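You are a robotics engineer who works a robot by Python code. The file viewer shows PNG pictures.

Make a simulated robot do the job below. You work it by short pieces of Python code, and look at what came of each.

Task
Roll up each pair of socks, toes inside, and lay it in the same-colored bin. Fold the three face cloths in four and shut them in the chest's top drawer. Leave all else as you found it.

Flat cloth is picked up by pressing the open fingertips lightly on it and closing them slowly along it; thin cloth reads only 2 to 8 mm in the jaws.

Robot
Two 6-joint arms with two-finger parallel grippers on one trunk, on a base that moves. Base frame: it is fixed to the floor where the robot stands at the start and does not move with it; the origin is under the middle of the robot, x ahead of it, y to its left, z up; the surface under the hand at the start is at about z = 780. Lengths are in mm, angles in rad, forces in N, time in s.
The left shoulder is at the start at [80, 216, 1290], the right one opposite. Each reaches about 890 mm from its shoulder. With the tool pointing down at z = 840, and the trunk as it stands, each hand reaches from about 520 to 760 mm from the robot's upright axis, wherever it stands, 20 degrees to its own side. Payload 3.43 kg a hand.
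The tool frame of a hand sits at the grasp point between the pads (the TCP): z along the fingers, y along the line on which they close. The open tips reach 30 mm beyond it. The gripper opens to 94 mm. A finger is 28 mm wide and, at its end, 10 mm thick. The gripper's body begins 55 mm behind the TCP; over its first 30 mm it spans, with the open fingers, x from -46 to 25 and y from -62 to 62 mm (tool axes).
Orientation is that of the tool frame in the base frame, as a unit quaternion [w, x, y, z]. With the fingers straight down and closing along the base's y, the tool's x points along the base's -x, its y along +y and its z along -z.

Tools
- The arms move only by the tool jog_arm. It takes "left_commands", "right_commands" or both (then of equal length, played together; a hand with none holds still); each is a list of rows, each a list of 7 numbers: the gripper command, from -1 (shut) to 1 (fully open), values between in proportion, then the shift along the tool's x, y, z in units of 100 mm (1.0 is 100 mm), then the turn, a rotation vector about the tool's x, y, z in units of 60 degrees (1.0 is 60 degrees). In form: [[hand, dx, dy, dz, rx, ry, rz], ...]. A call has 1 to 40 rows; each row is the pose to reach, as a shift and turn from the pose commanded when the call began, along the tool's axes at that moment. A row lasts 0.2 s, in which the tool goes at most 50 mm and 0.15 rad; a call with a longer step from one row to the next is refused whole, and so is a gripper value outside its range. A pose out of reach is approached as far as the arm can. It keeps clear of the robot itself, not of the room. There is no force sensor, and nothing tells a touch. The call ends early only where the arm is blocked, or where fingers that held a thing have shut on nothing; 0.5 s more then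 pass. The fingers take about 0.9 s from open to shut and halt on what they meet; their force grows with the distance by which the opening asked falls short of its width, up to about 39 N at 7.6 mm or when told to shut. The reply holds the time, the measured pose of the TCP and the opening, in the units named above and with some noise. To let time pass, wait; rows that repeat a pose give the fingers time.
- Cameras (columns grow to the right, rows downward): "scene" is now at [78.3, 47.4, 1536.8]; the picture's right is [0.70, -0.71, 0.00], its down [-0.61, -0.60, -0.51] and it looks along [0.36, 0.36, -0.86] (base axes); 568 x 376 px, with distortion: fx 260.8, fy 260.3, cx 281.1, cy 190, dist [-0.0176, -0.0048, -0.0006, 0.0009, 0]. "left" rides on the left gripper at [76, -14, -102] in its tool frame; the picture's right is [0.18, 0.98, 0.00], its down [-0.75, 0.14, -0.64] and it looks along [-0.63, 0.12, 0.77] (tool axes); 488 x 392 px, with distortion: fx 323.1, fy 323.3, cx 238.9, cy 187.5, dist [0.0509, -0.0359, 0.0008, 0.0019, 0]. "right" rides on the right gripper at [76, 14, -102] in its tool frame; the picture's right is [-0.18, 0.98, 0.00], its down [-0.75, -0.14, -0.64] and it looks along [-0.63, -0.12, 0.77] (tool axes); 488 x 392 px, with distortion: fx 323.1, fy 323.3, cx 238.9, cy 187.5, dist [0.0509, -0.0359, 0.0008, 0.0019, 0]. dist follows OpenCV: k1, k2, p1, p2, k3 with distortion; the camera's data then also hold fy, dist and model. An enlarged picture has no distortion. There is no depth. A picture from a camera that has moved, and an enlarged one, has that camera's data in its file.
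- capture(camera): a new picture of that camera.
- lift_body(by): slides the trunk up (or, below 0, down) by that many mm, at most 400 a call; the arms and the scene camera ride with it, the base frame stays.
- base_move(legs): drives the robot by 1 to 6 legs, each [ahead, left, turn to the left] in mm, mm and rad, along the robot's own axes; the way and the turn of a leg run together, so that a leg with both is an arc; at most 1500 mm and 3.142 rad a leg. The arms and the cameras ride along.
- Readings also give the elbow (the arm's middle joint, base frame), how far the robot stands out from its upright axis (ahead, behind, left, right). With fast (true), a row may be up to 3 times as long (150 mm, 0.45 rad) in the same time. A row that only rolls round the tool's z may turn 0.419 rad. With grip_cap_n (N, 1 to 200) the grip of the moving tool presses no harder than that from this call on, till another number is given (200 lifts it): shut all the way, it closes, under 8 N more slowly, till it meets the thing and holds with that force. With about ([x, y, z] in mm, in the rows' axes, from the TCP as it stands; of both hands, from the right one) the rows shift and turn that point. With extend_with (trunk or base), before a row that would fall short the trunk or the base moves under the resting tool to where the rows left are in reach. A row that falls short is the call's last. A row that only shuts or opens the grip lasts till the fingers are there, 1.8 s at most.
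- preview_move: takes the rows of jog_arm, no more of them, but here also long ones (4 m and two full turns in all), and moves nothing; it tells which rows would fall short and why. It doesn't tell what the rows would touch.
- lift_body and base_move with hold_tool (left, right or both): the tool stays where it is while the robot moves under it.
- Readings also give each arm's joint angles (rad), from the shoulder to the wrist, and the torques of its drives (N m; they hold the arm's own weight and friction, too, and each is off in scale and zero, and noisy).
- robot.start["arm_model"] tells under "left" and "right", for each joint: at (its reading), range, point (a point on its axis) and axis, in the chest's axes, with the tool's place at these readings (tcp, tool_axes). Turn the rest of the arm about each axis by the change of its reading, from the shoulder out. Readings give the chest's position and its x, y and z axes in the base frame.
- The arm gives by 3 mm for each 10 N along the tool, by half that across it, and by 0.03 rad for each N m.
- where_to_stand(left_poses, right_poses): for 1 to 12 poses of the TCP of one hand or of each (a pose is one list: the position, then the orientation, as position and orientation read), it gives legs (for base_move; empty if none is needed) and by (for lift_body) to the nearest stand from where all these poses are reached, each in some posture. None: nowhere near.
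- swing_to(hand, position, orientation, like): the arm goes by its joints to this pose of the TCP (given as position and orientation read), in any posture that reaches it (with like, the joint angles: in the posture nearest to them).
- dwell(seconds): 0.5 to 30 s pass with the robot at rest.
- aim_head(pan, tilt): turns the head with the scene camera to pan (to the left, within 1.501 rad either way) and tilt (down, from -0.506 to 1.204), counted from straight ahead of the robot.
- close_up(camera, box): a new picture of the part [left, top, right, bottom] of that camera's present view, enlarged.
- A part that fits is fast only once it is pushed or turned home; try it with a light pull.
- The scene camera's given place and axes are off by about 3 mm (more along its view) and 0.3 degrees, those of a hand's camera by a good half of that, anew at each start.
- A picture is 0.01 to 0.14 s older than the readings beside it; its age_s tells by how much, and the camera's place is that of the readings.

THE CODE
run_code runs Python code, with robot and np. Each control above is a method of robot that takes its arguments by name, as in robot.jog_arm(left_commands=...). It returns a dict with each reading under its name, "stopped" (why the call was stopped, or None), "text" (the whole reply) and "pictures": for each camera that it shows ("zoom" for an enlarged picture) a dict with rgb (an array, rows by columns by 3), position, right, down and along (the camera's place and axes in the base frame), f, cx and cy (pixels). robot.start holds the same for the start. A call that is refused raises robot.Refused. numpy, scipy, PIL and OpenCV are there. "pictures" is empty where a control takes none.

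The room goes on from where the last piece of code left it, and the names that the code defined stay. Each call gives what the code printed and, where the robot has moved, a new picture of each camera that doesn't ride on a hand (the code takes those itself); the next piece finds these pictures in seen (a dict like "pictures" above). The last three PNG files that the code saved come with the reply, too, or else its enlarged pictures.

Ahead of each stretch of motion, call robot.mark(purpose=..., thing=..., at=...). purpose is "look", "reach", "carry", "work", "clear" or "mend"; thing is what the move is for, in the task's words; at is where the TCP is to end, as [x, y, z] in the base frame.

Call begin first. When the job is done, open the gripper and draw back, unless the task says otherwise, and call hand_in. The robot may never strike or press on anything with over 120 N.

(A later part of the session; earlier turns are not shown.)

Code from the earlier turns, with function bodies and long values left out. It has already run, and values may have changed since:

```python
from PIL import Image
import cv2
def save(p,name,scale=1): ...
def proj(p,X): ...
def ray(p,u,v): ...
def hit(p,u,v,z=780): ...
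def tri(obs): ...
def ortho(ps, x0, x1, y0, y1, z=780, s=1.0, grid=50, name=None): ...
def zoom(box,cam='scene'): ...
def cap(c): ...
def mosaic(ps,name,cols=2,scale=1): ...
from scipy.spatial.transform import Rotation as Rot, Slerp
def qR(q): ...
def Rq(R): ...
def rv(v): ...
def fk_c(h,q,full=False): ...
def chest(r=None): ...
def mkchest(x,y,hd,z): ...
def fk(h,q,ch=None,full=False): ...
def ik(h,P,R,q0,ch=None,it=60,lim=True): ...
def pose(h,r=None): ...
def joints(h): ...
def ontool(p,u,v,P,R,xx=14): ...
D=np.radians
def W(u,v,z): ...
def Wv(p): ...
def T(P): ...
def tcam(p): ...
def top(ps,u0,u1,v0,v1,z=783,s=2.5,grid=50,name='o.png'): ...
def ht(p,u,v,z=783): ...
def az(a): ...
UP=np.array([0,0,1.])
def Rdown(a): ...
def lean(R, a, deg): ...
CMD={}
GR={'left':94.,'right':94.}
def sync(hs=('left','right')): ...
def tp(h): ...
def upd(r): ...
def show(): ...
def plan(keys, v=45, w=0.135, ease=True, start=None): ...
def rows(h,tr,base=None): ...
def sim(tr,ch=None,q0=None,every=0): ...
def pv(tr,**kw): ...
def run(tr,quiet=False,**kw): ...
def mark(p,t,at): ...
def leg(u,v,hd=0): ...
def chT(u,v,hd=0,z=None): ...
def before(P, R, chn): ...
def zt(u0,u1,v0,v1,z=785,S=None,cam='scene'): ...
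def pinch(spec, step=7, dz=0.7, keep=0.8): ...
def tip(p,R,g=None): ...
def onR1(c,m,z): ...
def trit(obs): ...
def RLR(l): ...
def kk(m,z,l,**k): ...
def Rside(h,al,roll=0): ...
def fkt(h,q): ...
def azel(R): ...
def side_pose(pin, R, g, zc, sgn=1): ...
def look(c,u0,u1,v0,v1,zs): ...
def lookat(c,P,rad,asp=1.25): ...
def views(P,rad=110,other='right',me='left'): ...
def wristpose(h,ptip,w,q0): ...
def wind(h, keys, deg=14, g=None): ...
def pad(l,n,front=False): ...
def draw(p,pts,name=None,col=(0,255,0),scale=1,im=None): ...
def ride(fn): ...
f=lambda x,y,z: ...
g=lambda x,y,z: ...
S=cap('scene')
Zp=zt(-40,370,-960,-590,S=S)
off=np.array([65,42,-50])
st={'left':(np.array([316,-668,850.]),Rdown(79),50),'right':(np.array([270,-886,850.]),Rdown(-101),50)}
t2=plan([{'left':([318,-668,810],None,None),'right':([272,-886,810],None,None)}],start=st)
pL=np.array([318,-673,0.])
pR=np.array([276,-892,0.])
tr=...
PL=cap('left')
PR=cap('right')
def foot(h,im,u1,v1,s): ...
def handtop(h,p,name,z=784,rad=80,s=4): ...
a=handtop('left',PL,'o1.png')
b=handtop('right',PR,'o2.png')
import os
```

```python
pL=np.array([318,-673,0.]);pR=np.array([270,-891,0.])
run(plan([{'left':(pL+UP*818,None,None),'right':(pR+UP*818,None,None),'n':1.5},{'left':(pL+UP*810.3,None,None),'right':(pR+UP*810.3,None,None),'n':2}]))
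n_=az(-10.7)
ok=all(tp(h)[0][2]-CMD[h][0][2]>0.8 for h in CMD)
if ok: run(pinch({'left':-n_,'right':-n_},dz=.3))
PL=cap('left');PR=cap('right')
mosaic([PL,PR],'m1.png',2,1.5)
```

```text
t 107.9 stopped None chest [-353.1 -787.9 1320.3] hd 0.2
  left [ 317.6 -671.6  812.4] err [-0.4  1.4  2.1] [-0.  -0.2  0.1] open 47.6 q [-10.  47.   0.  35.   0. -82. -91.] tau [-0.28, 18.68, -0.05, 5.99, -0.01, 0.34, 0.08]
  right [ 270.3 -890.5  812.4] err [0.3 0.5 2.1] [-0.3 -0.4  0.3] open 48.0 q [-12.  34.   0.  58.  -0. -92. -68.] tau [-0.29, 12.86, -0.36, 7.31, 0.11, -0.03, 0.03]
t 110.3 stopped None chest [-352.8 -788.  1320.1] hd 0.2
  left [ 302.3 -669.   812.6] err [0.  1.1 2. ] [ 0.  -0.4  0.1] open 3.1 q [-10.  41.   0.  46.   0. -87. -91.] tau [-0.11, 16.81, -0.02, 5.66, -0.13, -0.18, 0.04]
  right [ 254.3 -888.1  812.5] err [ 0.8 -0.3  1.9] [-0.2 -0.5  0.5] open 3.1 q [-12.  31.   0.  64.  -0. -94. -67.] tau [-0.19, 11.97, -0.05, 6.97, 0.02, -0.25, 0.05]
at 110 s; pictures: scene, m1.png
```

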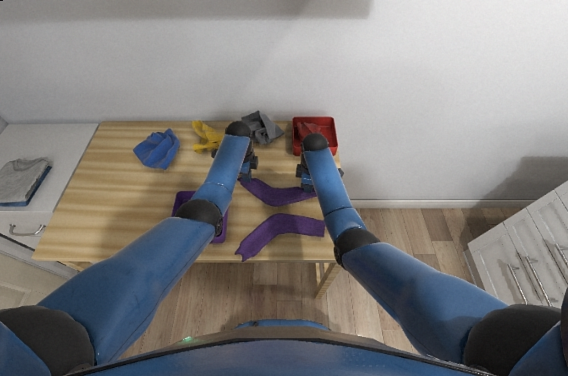

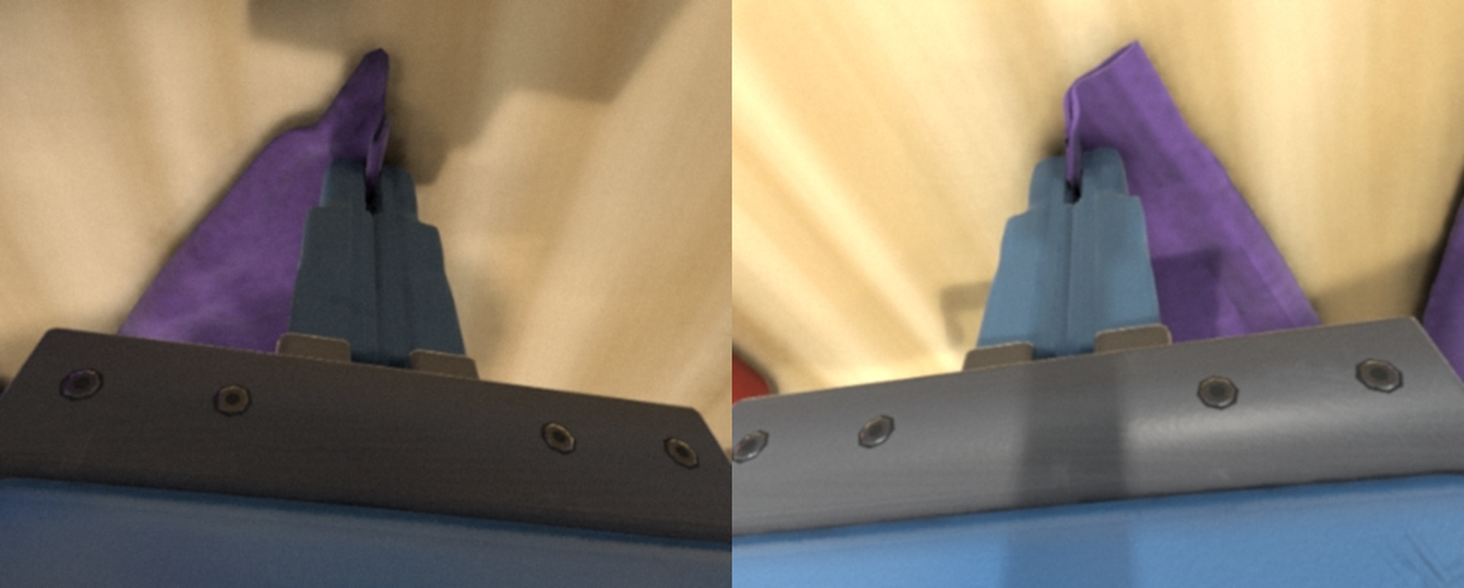

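```python
c1=np.array([.294,-.956,0]);m1=np.array([.956,.294,0]);k1=np.array([-5,-672,0.])
def RLR(l): return lean(Rdown(107.1),17.1,l),lean(Rdown(-72.9),17.1,l)
def kk(m,z,l,**k):
    a,b=RLR(l);return {'left':tip(onR1(31.5,m,z),a),'right':tip(onR1(254,m,z),b),**k}
keys=[{'left':tip([285,-666,850],lean(Rdown(81),-9,8)),'right':tip([238,-885,850],lean(Rdown(-99),-9,8))},
      {'left':tip([215,-660,895],lean(Rdown(93),3,25)),'right':tip([222,-883,895],lean(Rdown(-87),3,25))},
      kk(140,882,38),kk(126,846,47,v=20),kk(88,822,50,v=18),kk(45,803,50,v=18)]
tr=plan(keys,v=35);sim(tr);r=pv(tr)
if 'every row' in r['text']:
    mark('carry','far purple sock',keys[-1]['right'][0]);run(tr)
S=cap('scene');Z=zt(-40,220,-960,-620,z=[780,820],S=S)
PL=cap('left');PR=cap('right')
mosaic([PL,PR],'m1.png',2,1.5);save(Z,'z.png',2)
```

```text
left 16 rows; worst 0.0 min [ -49.  -21.    0.   53.  -47. -100.  -91.] max [ -9.  39.   0. 122.   0. -71. -19.] end [-49. -21.   0. 115. -47. -75. -19.] elbow zmin 956
right 16 rows; worst 0.0 min [ -16.  -22.    0.   70.   -5. -103.  -96.] max [-13.  29.   0. 116.   5. -44. -67.] end [-13. -22.   0. 116.   5. -44. -96.] elbow zmin 956
every row is in reach
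t 114.1 stopped None chest [-352.2 -787.9 1320.1] hd 0.2
  left [  25.1 -694.6  822.3] err [-0.2  1.1  0. ] [-0.1  0.1  0.3] open 3.1 q [-49. -21.   0. 115. -46. -75. -19.] tau [-0.64, 2.26, 0.01, 7.9, -0.96, 0.25, 0.13]
  right [  90.7 -909.2  820.5] err [-0.  -0.9 -1.8] [-0.3 -0.3  0.4] open 2.7 q [-13. -22.   0. 115.   5. -43. -97.] tau [0.31, 2.27, 0.22, 10.93, 0.05, 0.7, -0.03]
at 114 s; pictures: scene, m1.png, z.png
```

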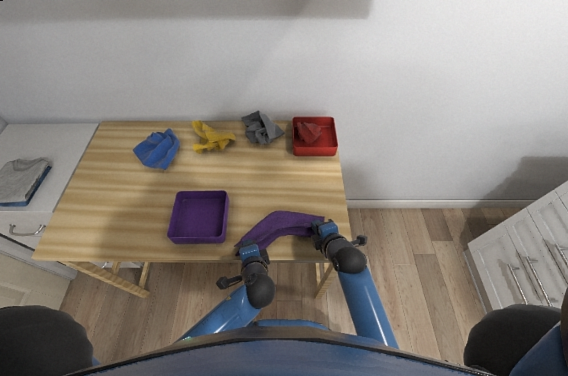

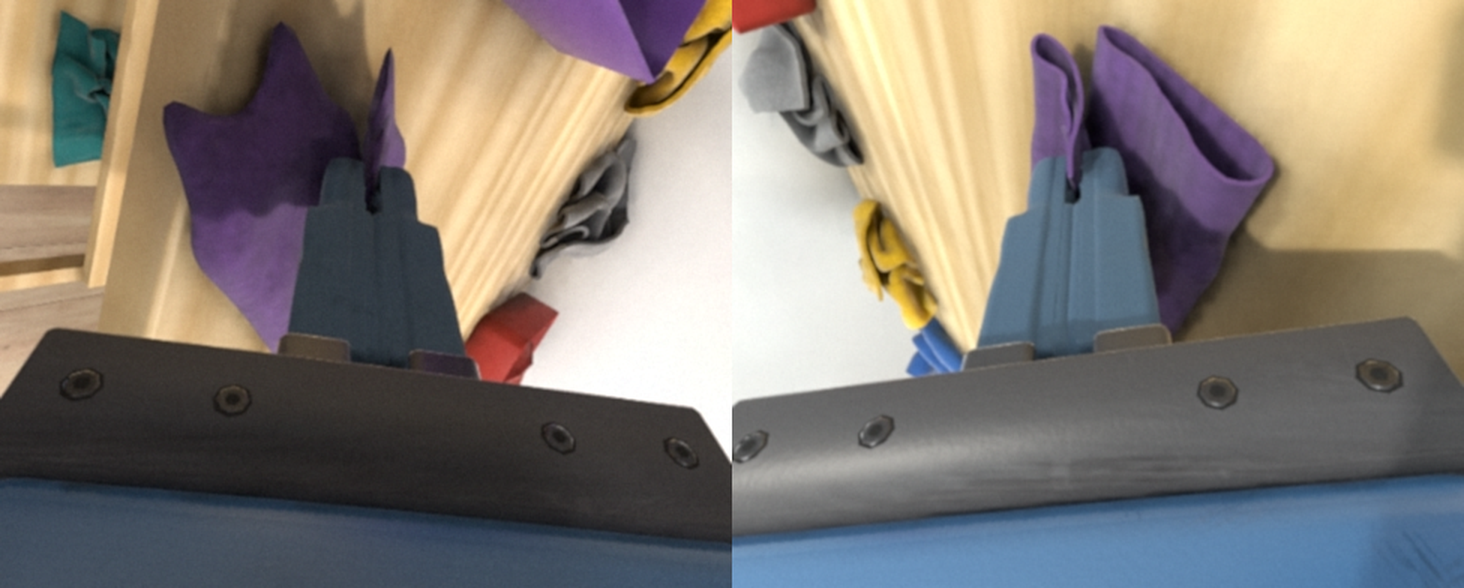

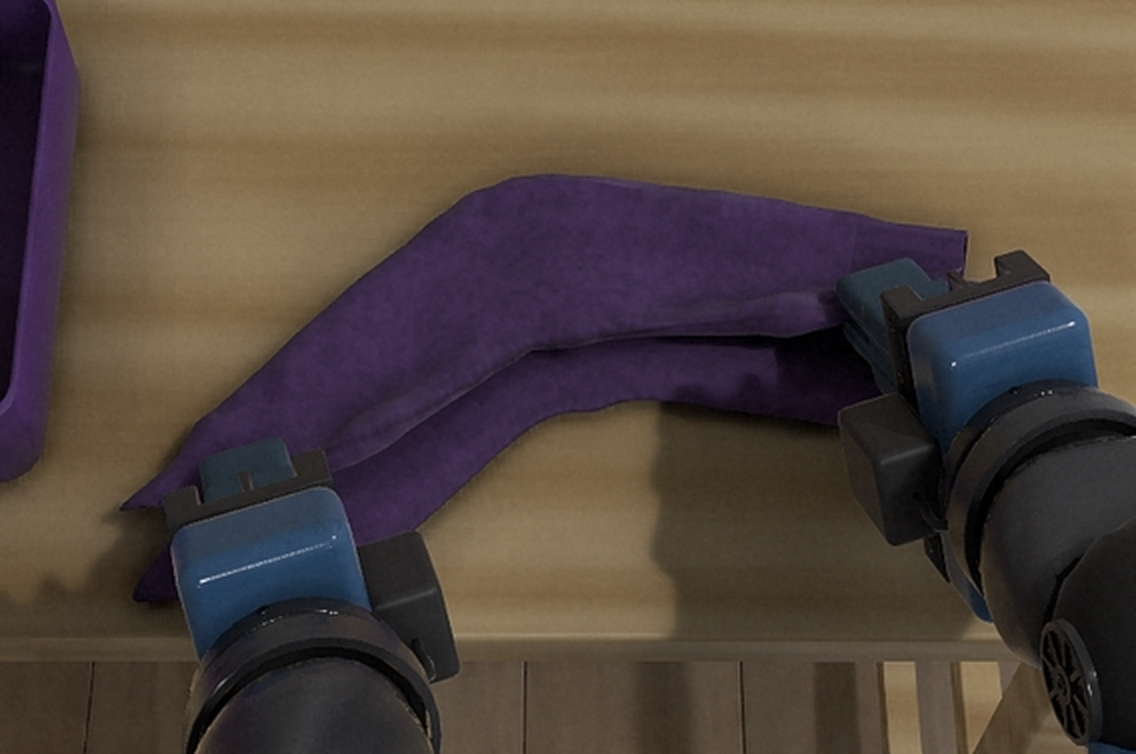

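```python
Zt=zoom([0,0,150,125],'left');save(Zt,'z.png',2)
top([S,Z],-50,230,-980,-600,s=2.5);
```

```text
at 114 s; pictures: z.png, o.png
```

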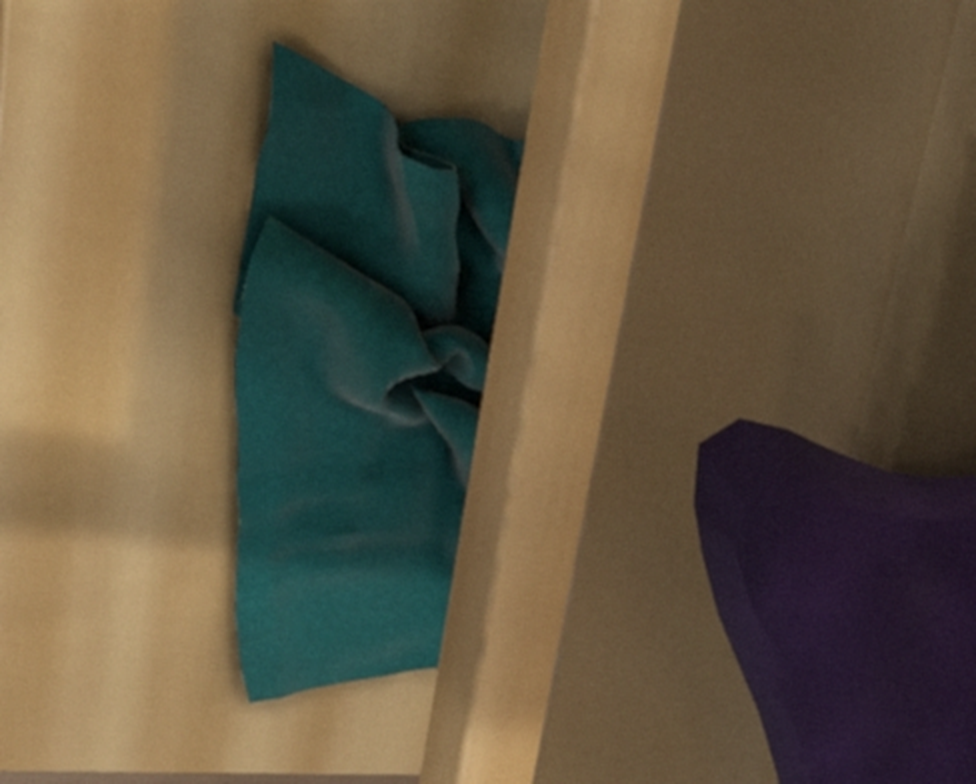

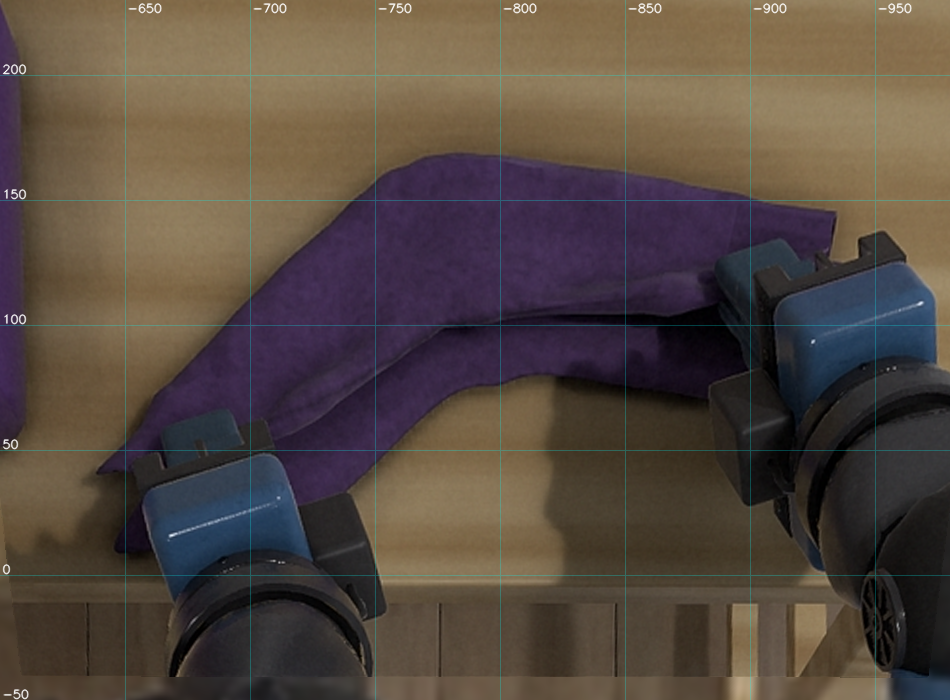

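```python
a,b=RLR(50)
tl=onR1(34,28,799);trr=onR1(256,27,799)
t1=plan([{'left':tip(tl,a),'right':tip(trr,b),'n':2}])
ya=-a[:,1] if a[2,1]<0 else a[:,1]
keys=[{'left':tip(tl+ya*8,a,26),'right':tip(trr+ya*8,b,26),'n':3},
      {'left':tip(tl+ya*8-a[:,2]*36,lean(Rdown(107.1),17.1,46),34),'right':tip(trr+ya*8-b[:,2]*42,b,34),'n':2.5},
      {'left':tip(tl+[0,50,110],lean(Rdown(105),0,35),50),'right':tip(trr+[-30,-25,100],b,50)}]
t2=plan(keys,v=40,start={h:t1[h][-1] for h in t1})
tr={h:t1[h]+t2[h] for h in t1};sim(tr);r=pv(tr)
if 'every row' in r['text']:
    run(t1,quiet=True);mark('clear','far purple sock',keys[-1]['right'][0]);run(t2)
S=cap('scene');Z=zt(-40,220,-960,-620,z=[780,820],S=S)
save(Z,'z.png',2);top([S,Z],-50,230,-980,-600,s=2.5);
```

```text
left 12 rows; worst 0.0 min [-56. -25.   0. 115. -48. -88. -55.] max [-24. -21.   0. 144. -13. -76. -15.] end [-24. -23.   0. 144. -13. -88. -55.] elbow zmin 969
right 12 rows; worst 0.0 min [ -13.  -30.    0.  116.    5.  -59. -103.] max [ -6. -23.   0. 138.  10. -42. -97.] end [  -6.  -29.    0.  138.   10.  -59. -103.] elbow zmin 973
every row is in reach
t 118.6 stopped None chest [-352.  -787.9 1320.1] hd 0.2
  left [  14.5 -645.8  932.7] err [-0.   0.4 -0.9] [0.3 0.  0.1] open 49.9 q [-24. -23.   0. 143. -14. -88. -55.] tau [-0.18, 1.52, -0.06, 7.39, -0.36, 0.62, 0.08]
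  right [  43.3 -942.7  916.4] err [-0.8 -2.1 -1.9] [-0.3 -0.   0.3] open 49.9 q [  -5.  -30.    0.  137.   11.  -59. -104.] tau [-0.11, -0.26, -0.21, 10.8, 0.21, 0.72, 0.04]
at 119 s; pictures: scene, z.png, o.png
```

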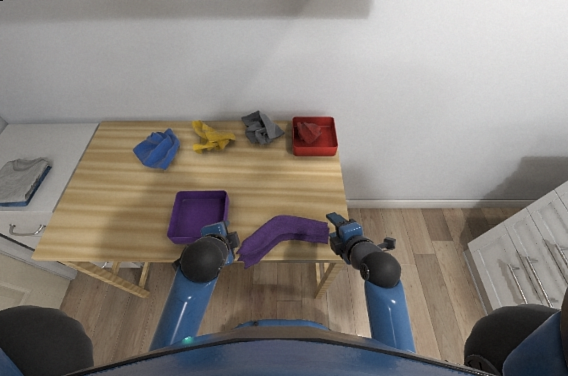

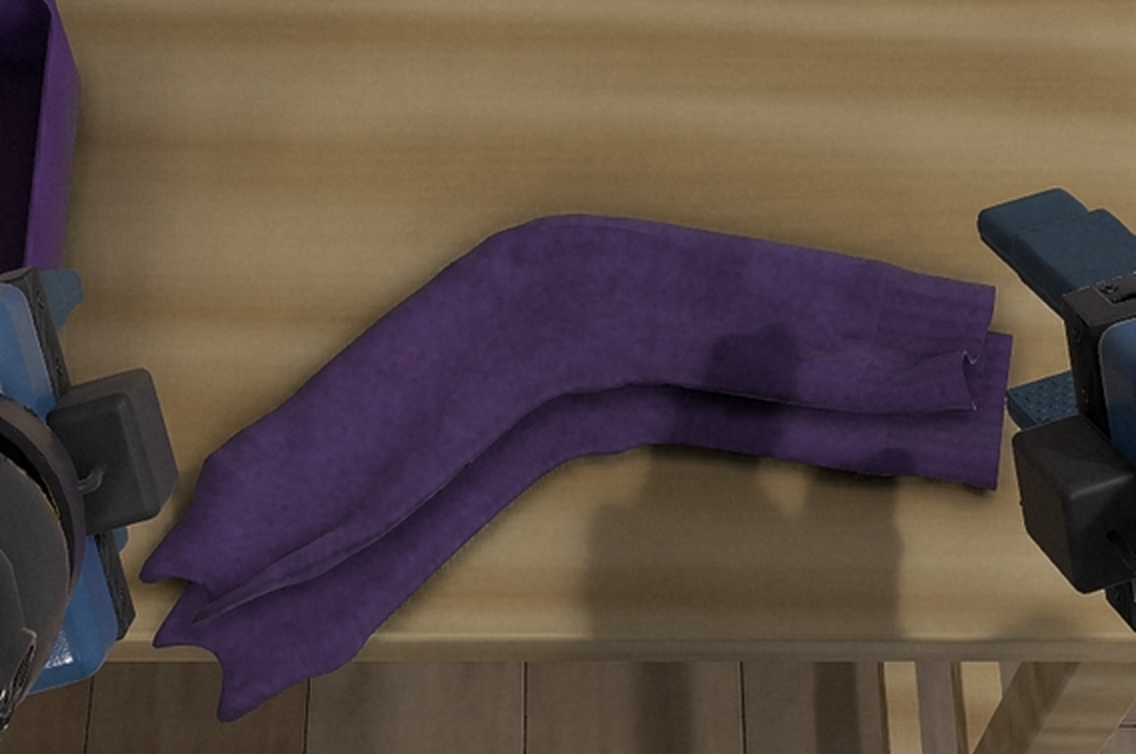

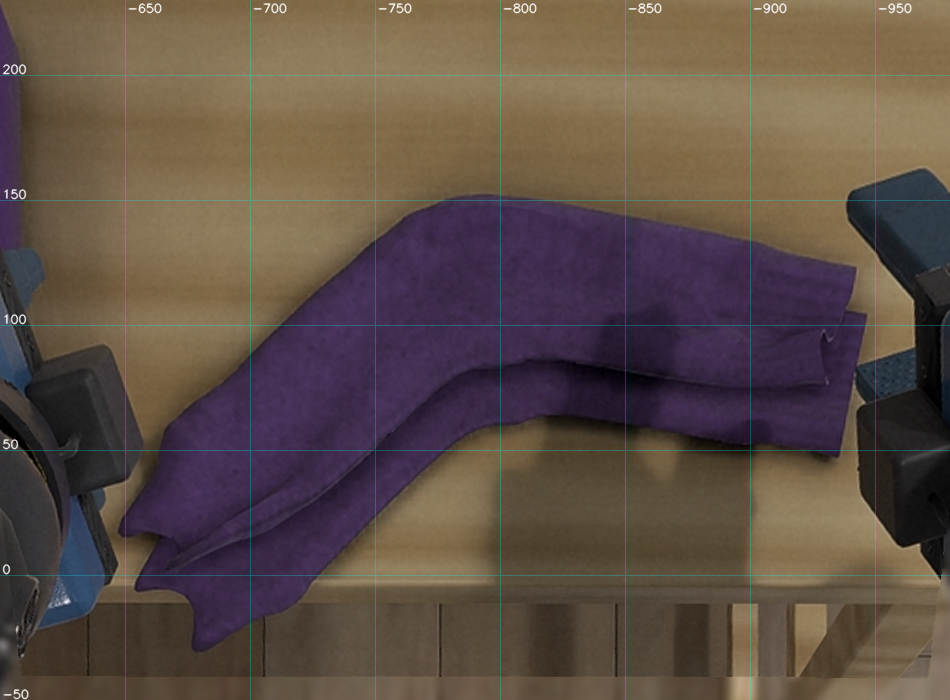

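```python
pin=np.array([48,-698,0.]);hA=65;g0=88
RA0=rv(az(hA)*D(-.5))@Rside(hA,32);RA=rv(az(hA)*D(-3.3))@Rside(hA,32)
Ppre=side_pose(pin,RA0,g0,815,-1)-az(hA)*8;print(Ppre)
RW=lean(Rdown(100),-75,30)
keys=[{'right':([60,-920,925],Rside(24,38,170),60),'left':([70,-590,950],Slerp([0,1],Rot.from_matrix([CMD['left'][1],RW]))(.35).as_matrix(),70)},
      {'right':([50,-850,920],Rside(38,35,260),75),'left':([120,-530,950],Slerp([0,1],Rot.from_matrix([CMD['left'][1],RW]))(.75).as_matrix(),80)},
      {'right':([10,-755,878],Rside(57,33,335),88),'left':([150,-515,945],RW,92)},
      {'right':(Ppre,RA0,g0),'n':2.5}]
tr=plan(keys,v=45,w=.24);q=sim(tr,every=3);pv(tr,fast=True);
```

```text
[  -3.1 -702.9  842.4]
left 0 [  19.9 -641.2  935.8] [-20. -22.   0. 144. -10. -89. -58.] 0.0 elbow [-367.1 -537.2  970.4]
left 3 [  50.5 -610.8  947. ] [ -4. -14.   0. 142.   4. -98. -70.] 0.0 elbow [-323.1 -568.8  959.6]
left 6 [  78.3 -580.1  950. ] [   7.   -5.    0.  136.   16. -106.  -77.] 0.0 elbow [-269.8 -572.1  956. ]
left 9 [ 103.9 -546.3  950. ] [  16.    3.    0.  127.   25. -114.  -81.] 0.0 elbow [-219.3 -557.3  960.2]
left 12 [ 126.7 -526.   949.6] [  20.   10.    0.  117.   31. -115.  -82.] 11.6 elbow [-179.3 -538.8  969.7]
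left 15 [ 148.  -515.8  945.5] [  21.   15.    0.  108.   34. -115.  -83.] 18.6 elbow [-149.4 -524.5  980.7]
left 18 [ 150. -515.  945.] [  22.   16.    0.  106.   35. -115.  -82.] 21.8 elbow [-143.8 -521.4  983.2]
left 20 rows; worst 53.7 min [ -20.  -22.    0.  106.  -10. -115.  -83.] max [ 22.  16.   0. 144.  35. -89. -58.] end [  22.   16.    0.  106.   35. -115.  -82.] elbow zmin 956
right 0 [  46.5 -940.3  919.3] [ -5. -29.   0. 138.  11. -60. -97.] 0.0 elbow [ -414.  -1016.5   984.9]
right 3 [  57.5 -931.   924. ] [ -4. -26.   0. 137.  15. -62. -58.] 0.0 elbow [ -398.7 -1013.    978.7]
right 6 [  59.7 -913.6  924.9] [ -6. -25.   0. 136.  18. -62. -18.] 0.0 elbow [ -392.4 -1015.9   976.5]
right 9 [  55.4 -880.2  922.8] [-10. -24.   0. 134.  22. -63.  23.] 0.0 elbow [ -384.7 -1022.8   974.2]
right 12 [  45.7 -835.8  916.9] [-17. -23.   0. 132.  23. -59.  66.] 0.0 elbow [ -378.1 -1035.6   973.1]
right 15 [  17.6 -775.2  889. ] [-26. -23.   0. 126.  28. -55. 107.] 0.0 elbow [ -367.1 -1049.9   971.5]
right 18 [  -0.9 -713.4  850.3] [-35. -19.   0. 115.  33. -47. 134.] 0.0 elbow [ -340.5 -1051.5   965.6]
right 20 rows; worst 0.0 min [-36. -29.   0. 112.  11. -64. -97.] max [ -4. -18.   0. 138.  35. -45. 138.] end [-36. -18.   0. 112.  35. -45. 138.] elbow zmin 964
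left hand would fall short: row 12, 13, 14, 15, 16, 17, 18, 19, 20 (row 12: joint 5 at its end (1 is at the shoulder); short by 9.0 mm and 0.035 rad; the last pose is in reach with the trunk moved by 50.0 mm; with extend_with the robot looks for a place from which the rows are in reach)
at 119 s; pictures: scene
```

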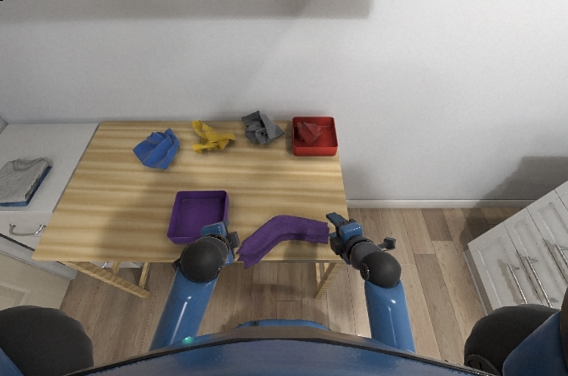

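```python
mark('reach','toes of the purple socks',Ppre)
ride(lambda:robot.lift_body(by=50))
RW=lean(Rdown(100),-70,32)
keys=[{'right':([60,-920,950],Rside(24,38,170),60),'left':([70,-590,985],Slerp([0,1],Rot.from_matrix([CMD['left'][1],RW]))(.35).as_matrix(),70)},
      {'right':([50,-850,925],Rside(38,35,260),75),'left':([120,-530,970],Slerp([0,1],Rot.from_matrix([CMD['left'][1],RW]))(.75).as_matrix(),80)},
      {'right':([10,-755,878],Rside(57,33,335),88),'left':([150,-510,955],RW,92)},
      {'right':(Ppre,RA0,g0),'n':2.5}]
tr=plan(keys,v=45,w=.24);q=sim(tr);r=pv(tr,fast=True)
if 'every row' in r['text']: run(tr,fast=True)
PL=cap('left');PR=cap('right')
mosaic([PL,PR],'m1.png',2,1.5)
top([PR],-80,120,-800,-600,z=785,s=4,grid=20);
```

```text
left 20 rows; worst 0.0 min [ -20.  -22.    0.  103.  -10. -113.  -88.] max [ 23.  13.   0. 143.  35. -88. -58.] end [  23.   13.    0.  103.   35. -113.  -88.] elbow zmin 1006
right 20 rows; worst 0.0 min [-36. -29.   0. 103.  11. -60. -97.] max [ -4. -17.   0. 137.  41. -38. 129.] end [-36. -17.   0. 103.  41. -38. 129.] elbow zmin 1013
every row is in reach
t 124.2 stopped None chest [-352.1 -787.8 1370.5] hd 0.2
  left [ 150.1 -509.7  954.4] err [ 0.1  0.3 -0.6] [ 0.2 -0.   0.1] open 90.1 q [  23.   13.    0.  103.   35. -113.  -88.] tau [-0.07, 12.4, -0.01, 7.15, 0.54, 0.15, 0.09]
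  right [  -4.8 -706.5  838.3] err [-1.7 -3.6 -4.1] [-0.4 -0.1  0.3] open 88.1 q [-36. -17.   0. 102.  41. -38. 128.] tau [-0.77, 2.5, -0.15, 10.95, 0.54, 0.47, 0.07]
at 124 s; pictures: scene, m1.png, o.png
```

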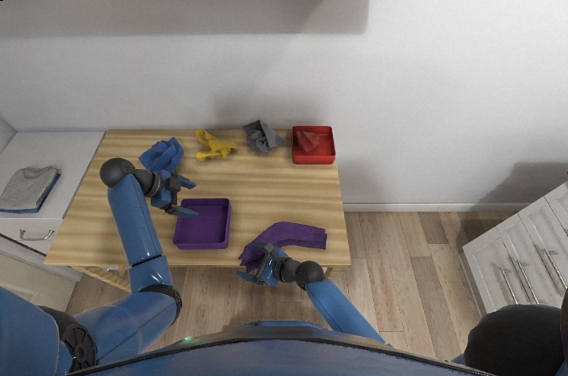

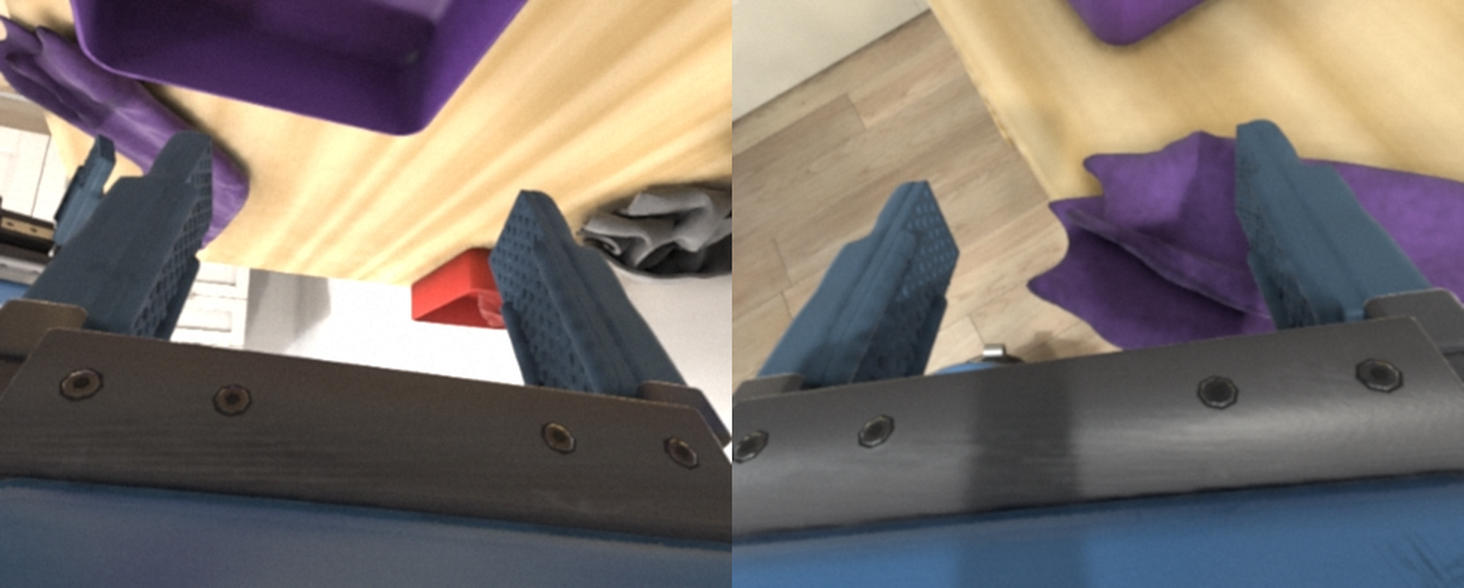

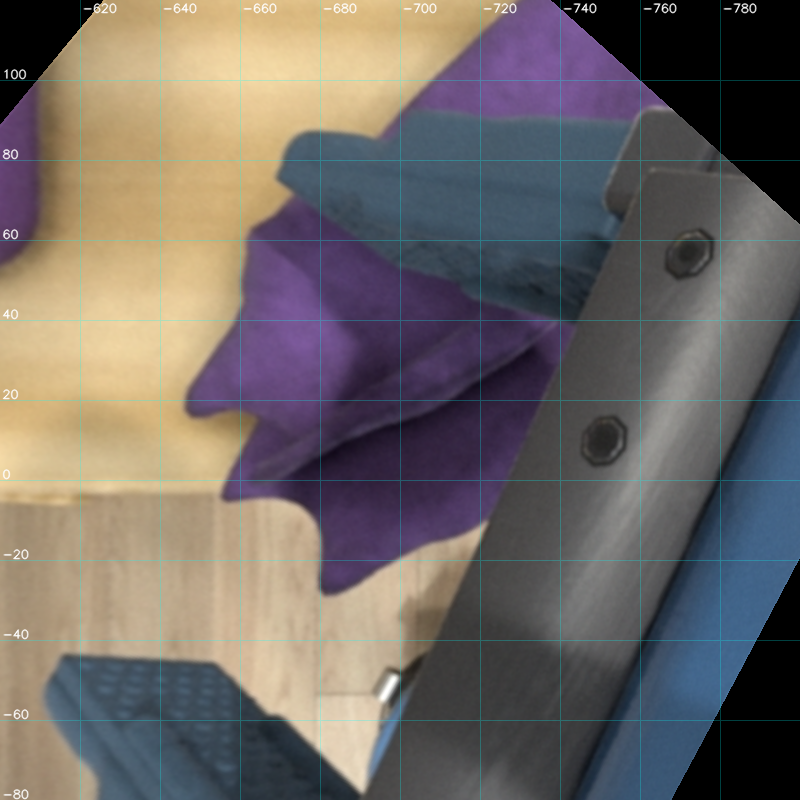

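```python
sync()
pin=np.array([43,-699,0.])
run(plan([{'right':(side_pose(pin,RA0,g0,793,-1),RA0,g0),'n':1.5},{'right':(side_pose(pin,RA0,g0,783,-1),RA0,g0),'n':2}]))
P,R=tp('right');print('pin corner',P+R@[-14,44,30],'push corner',P+R@[-14,-44,30])
PL=cap('left');PR=cap('right')
mosaic([PL,PR],'m1.png',2,1.5)
```

```text
t 125.7 stopped None chest [-352.1 -787.9 1370.5] hd 0.2
  left [ 150.1 -509.7  954.5] err [0.  0.  0.1] [ 0.1 -0.1  0.1] open 90.1 q [  23.   13.    0.  103.   35. -113.  -88.] tau [-0.12, 11.89, -0.01, 7.0, 0.54, 0.17, 0.07]
  right [  -5.  -696.3  811.1] err [-0.2  0.3  0.7] [ 0.  -0.2  0.4] open 88.1 q [-38. -16.   0.  96.  45. -33. 124.] tau [0.53, 3.16, -0.21, 9.59, 0.66, 0.34, 0.03]
pin corner [  42.9 -698.4  783.9] push corner [ -37.1 -661.7  782.8]
at 126 s; pictures: scene, m1.png
```

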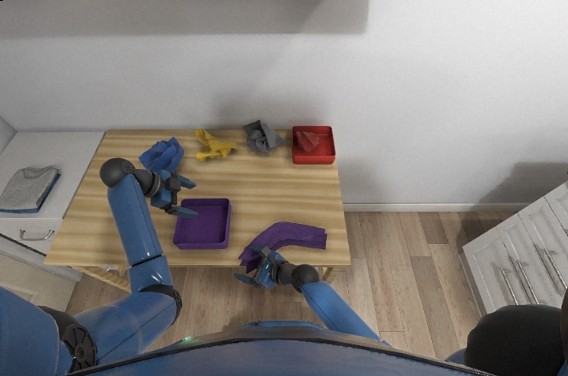

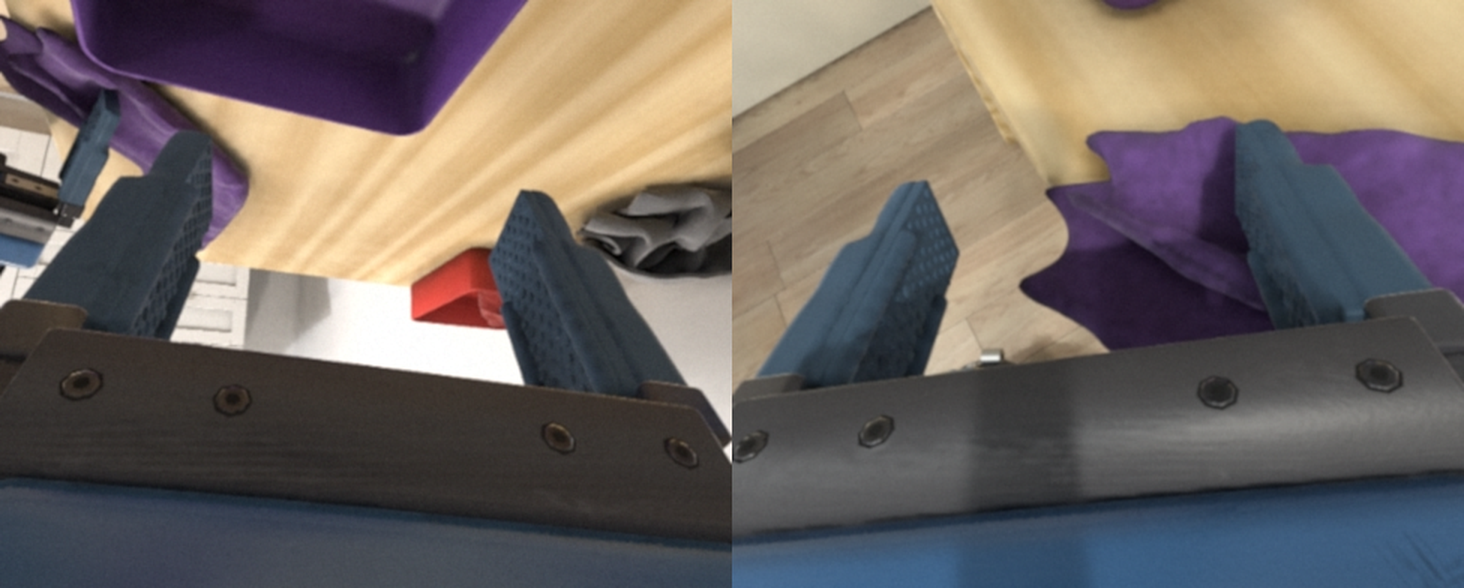

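```python
mark('work','toes of the purple socks',[70,-690,811])
pin2=pin+[51,16,0]
RA=rv(az(hA)*D(-2.8))@Rside(hA,32)
keys=[{'right':(side_pose(pin+[4,1,0],RA0,g0,782.3,-1),RA0,g0),'n':1},{'right':(side_pose(pin2-[4,1,0],RA0,g0,782.3,-1),RA0,g0),'n':4},{'right':(side_pose(pin2,RA,g0,782.5,-1),RA,g0),'n':1}]
run(plan(keys))
P,R=tp('right');print('pin corner',P+R@[-14,44,30],'push corner',P+R@[-14,-44,30])
PL=cap('left');PR=cap('right')
mosaic([PL,PR],'m1.png',2,1.5)
```

```text
t 127.3 stopped None chest [-352.8 -788.2 1370.6] hd 0.2
  left [ 149.6 -510.   954.9] err [-0.5 -0.3  0.5] [0. 0. 0.] open 90.1 q [  23.   13.    0.  103.   35. -113.  -88.] tau [-0.05, 12.01, 0.0, 6.87, 0.51, 0.25, 0.05]
  right [  44.3 -680.   810.1] err [-1.1  0.1  2. ] [ 0.2 -0.   0. ] open 88.1 q [-35.  -8.   0.  89.  45. -34. 121.] tau [-0.43, 4.3, -0.06, 7.67, 0.04, 0.28, -0.15]
pin corner [  92.9 -682.7  784.5] push corner [  13.3 -645.6  780.3]
at 127 s; pictures: scene, m1.png
```

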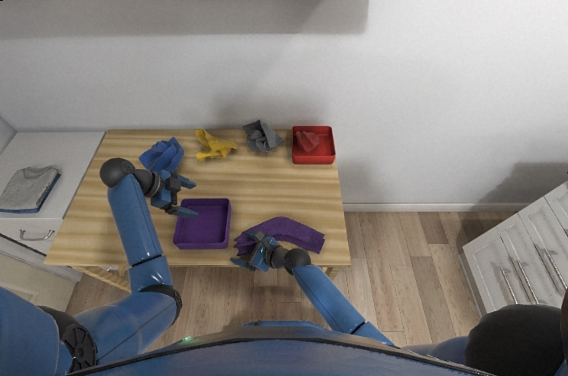

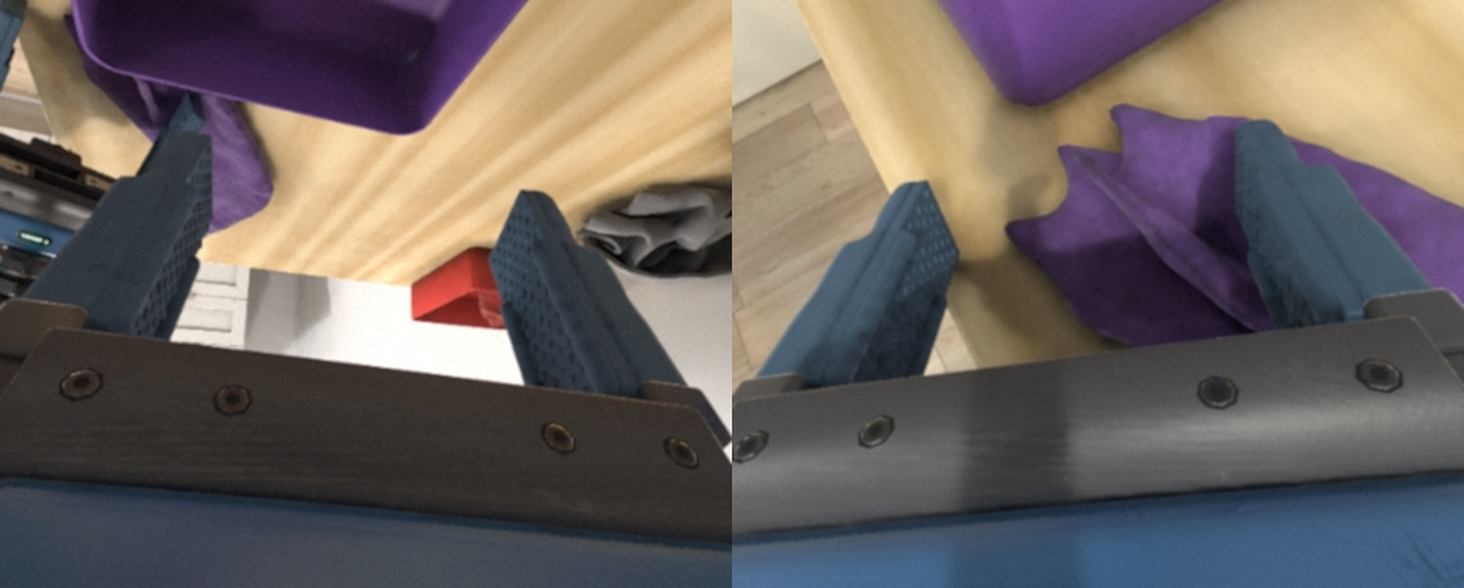

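```python
S=cap('scene');Z=zt(-20,240,-960,-600,z=[780,820],S=S)
top([S,Z],-20,240,-980,-580,s=2.5,name='o1.png');top([PR],-20,160,-780,-580,z=785,s=4,grid=20);
```

```text
at 127 s; pictures: o1.png, o.png
```

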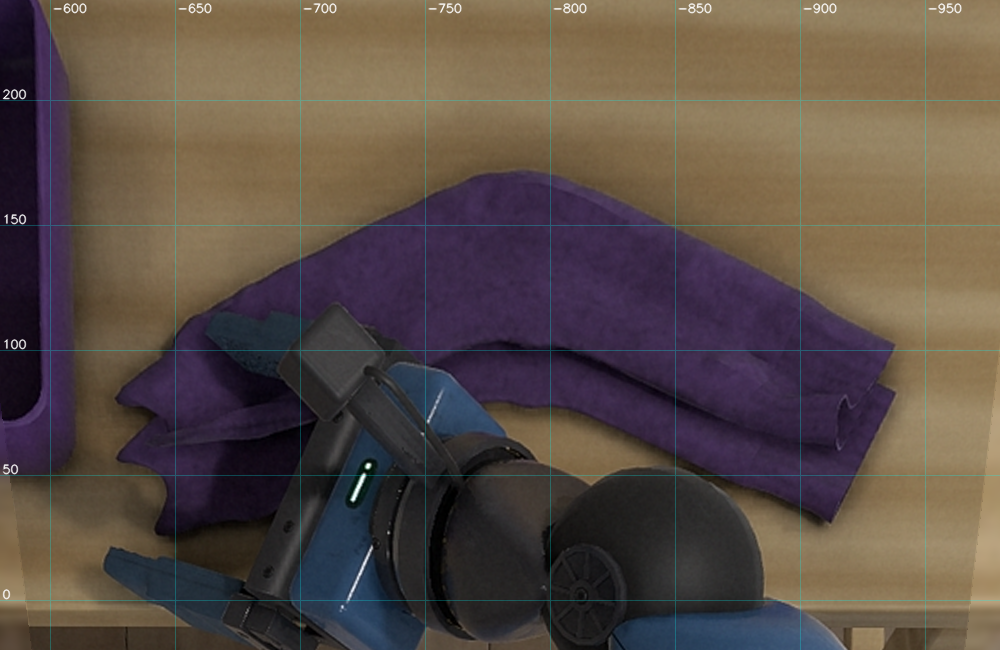

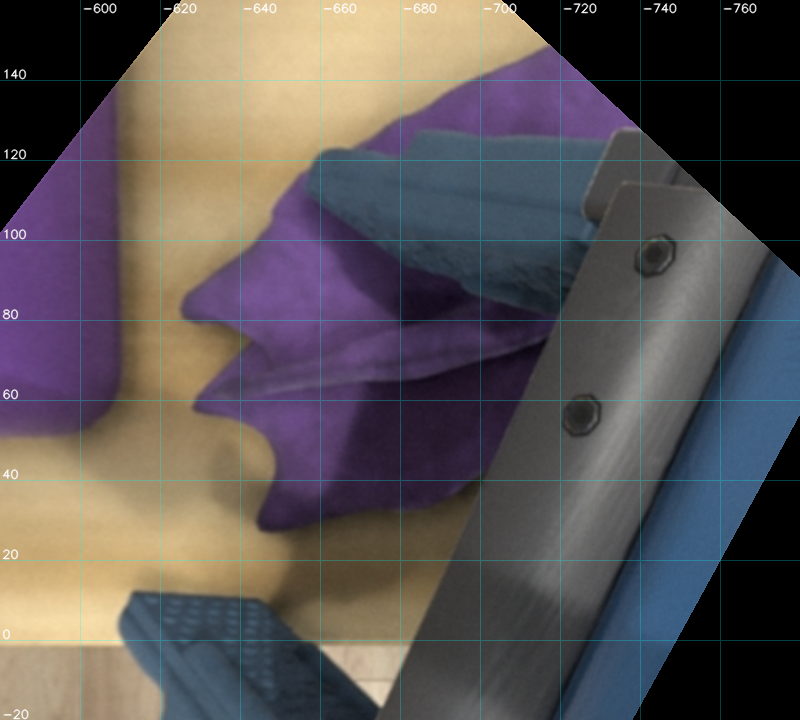

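```python
hA=51;g0=86
RA=rv(az(hA)*D(-2.8))@Rside(hA,32)
t1=plan([{'right':(side_pose(pin2,RA,g0,782.8,-1),RA,g0),'n':3}]);run(t1,quiet=True)
d=RA[:,1].copy();d[2]*=.6
run(pinch({'right':d},step=8,dz=0,keep=.9))
PL=cap('left');PR=cap('right')
a=lookat('scene',[80,-670,795],70);mosaic([PR,a],'m1.png',2,1.5)
```

```text
t 131.7 stopped None chest [-352.5 -787.8 1370.5] hd 0.2
  left [ 149.8 -509.6  954.6] err [-0.3  0.1  0.2] [0. 0. 0.] open 90.1 q [  23.   13.    0.  103.   35. -113.  -88.] tau [-0.1, 12.11, 0.06, 7.12, 0.53, 0.18, 0.08]
  right [  75.9 -691.5  810.9] err [-0.3  0.3  1.4] [ 0.4 -0.4  0.1] open 7.4 q [-37.  -8.   0.  88.  25. -25. 147.] tau [1.36, 4.59, -0.18, 8.26, 0.11, 0.3, -0.04]
at 132 s; pictures: scene, m1.png
```

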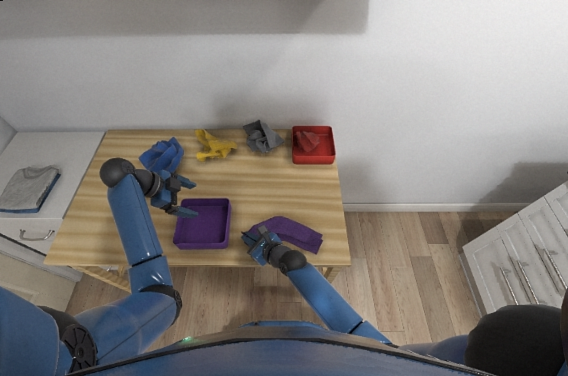

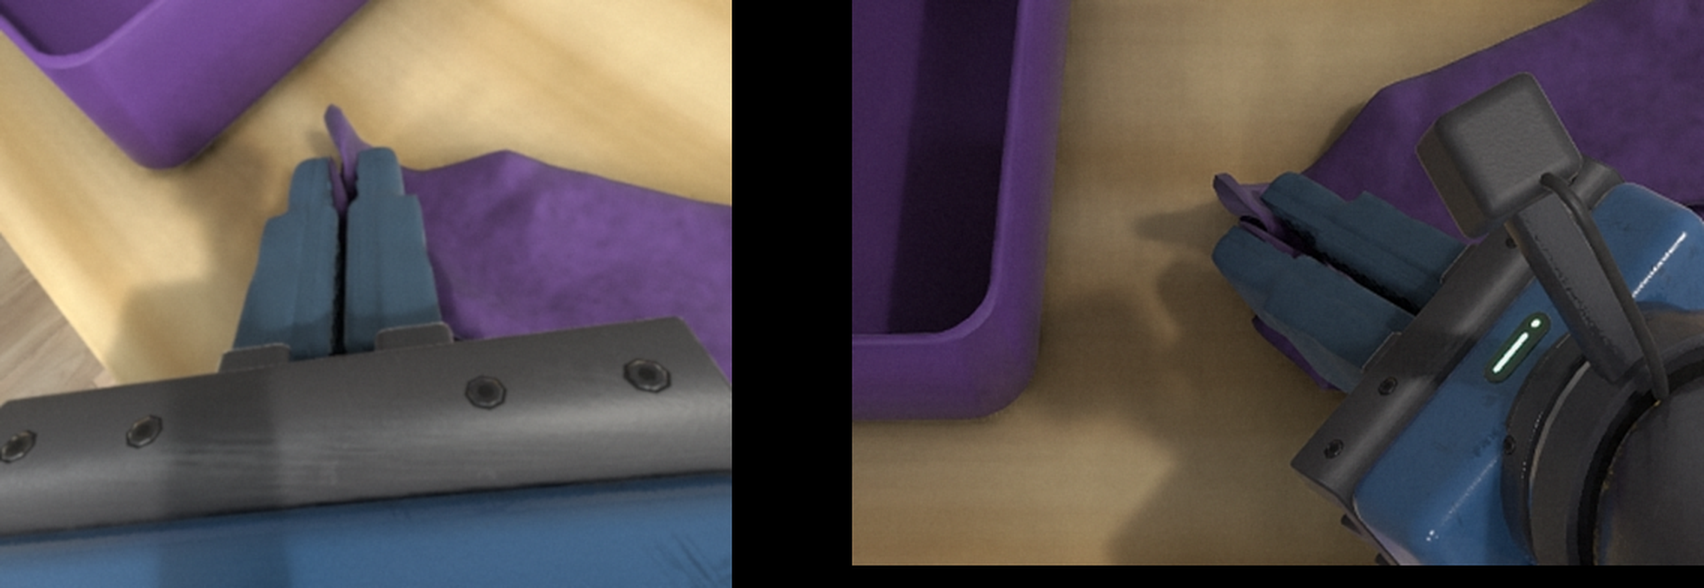

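```python
mark('work','purple socks',[150,-715,918])
P,R=CMD['right'];print(P+30*R[:,2])
tr=wind('right',[([108,-680,835],[25,-22,138]),([140,-700,895],[25,-6,95]),([170,-700,918],[25,7,25])],deg=12)
sim(tr,every=2);r=pv(tr,fast=True)
if 'every row' in r['text']: run(tr,fast=True)
V=views([165,-715,870],110,'left','right')
```

```text
[  92.8 -672.5  793.6]
wind 12 rows; az,el [(48.0, 28.0), (40.0, 15.0), (36.0, 8.0), (34.0, 3.0)] end q [-36.  -7.   0.  89.  25.   7.  25.]
right 0 [  83.9 -696.3  833.1] [-37.  -9.   0.  91.  25. -23. 143.] 0.0 elbow [ -287.3 -1014.4  1006.8]
right 2 [ 102.  -709.4  876.8] [-35. -11.   0.  96.  25. -16. 122.] 0.0 elbow [ -297.  -1020.8  1007.6]
right 4 [ 113.8 -717.7  897.6] [-35. -11.   0.  96.  25.  -8. 101.] 0.0 elbow [ -298.9 -1022.1  1007.8]
right 6 [ 124.9 -717.6  907.9] [-35. -10.   0.  94.  25.  -2.  79.] 0.0 elbow [ -293.1 -1018.1  1007.2]
right 8 [ 134.9 -716.9  915.5] [-36.  -8.   0.  91.  25.   3.  55.] 0.0 elbow [ -286.3 -1013.3  1006.7]
right 10 [ 143.1 -716.3  918.9] [-36.  -7.   0.  89.  25.   6.  31.] 0.0 elbow [ -279.9 -1008.8  1006.5]
right 12 rows; worst 0.0 min [-37. -11.   0.  89.  24. -23.  25.] max [-35.  -7.   0.  96.  25.   7. 143.] end [-36.  -7.   0.  89.  25.   7.  25.] elbow zmin 1006
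every row is in reach
t 134.4 stopped None chest [-352.  -787.7 1370.5] hd 0.2
  left [ 150.2 -509.6  954.4] err [0.1 0.1 0. ] [ 0.1 -0.1  0.1] open 90.1 q [  23.   13.    0.  103.   35. -113.  -88.] tau [-0.14, 12.05, 0.06, 7.04, 0.53, 0.18, 0.06]
  right [ 144.5 -715.   920. ] err [-0.3  1.2  1.1] [ 0.  -0.2  0.3] open 7.0 q [-36.  -7.   0.  89.  24.   7.  26.] tau [0.52, 5.34, -0.05, 11.38, -0.21, 0.83, 0.1]
at 134 s; pictures: scene, m1.png
```

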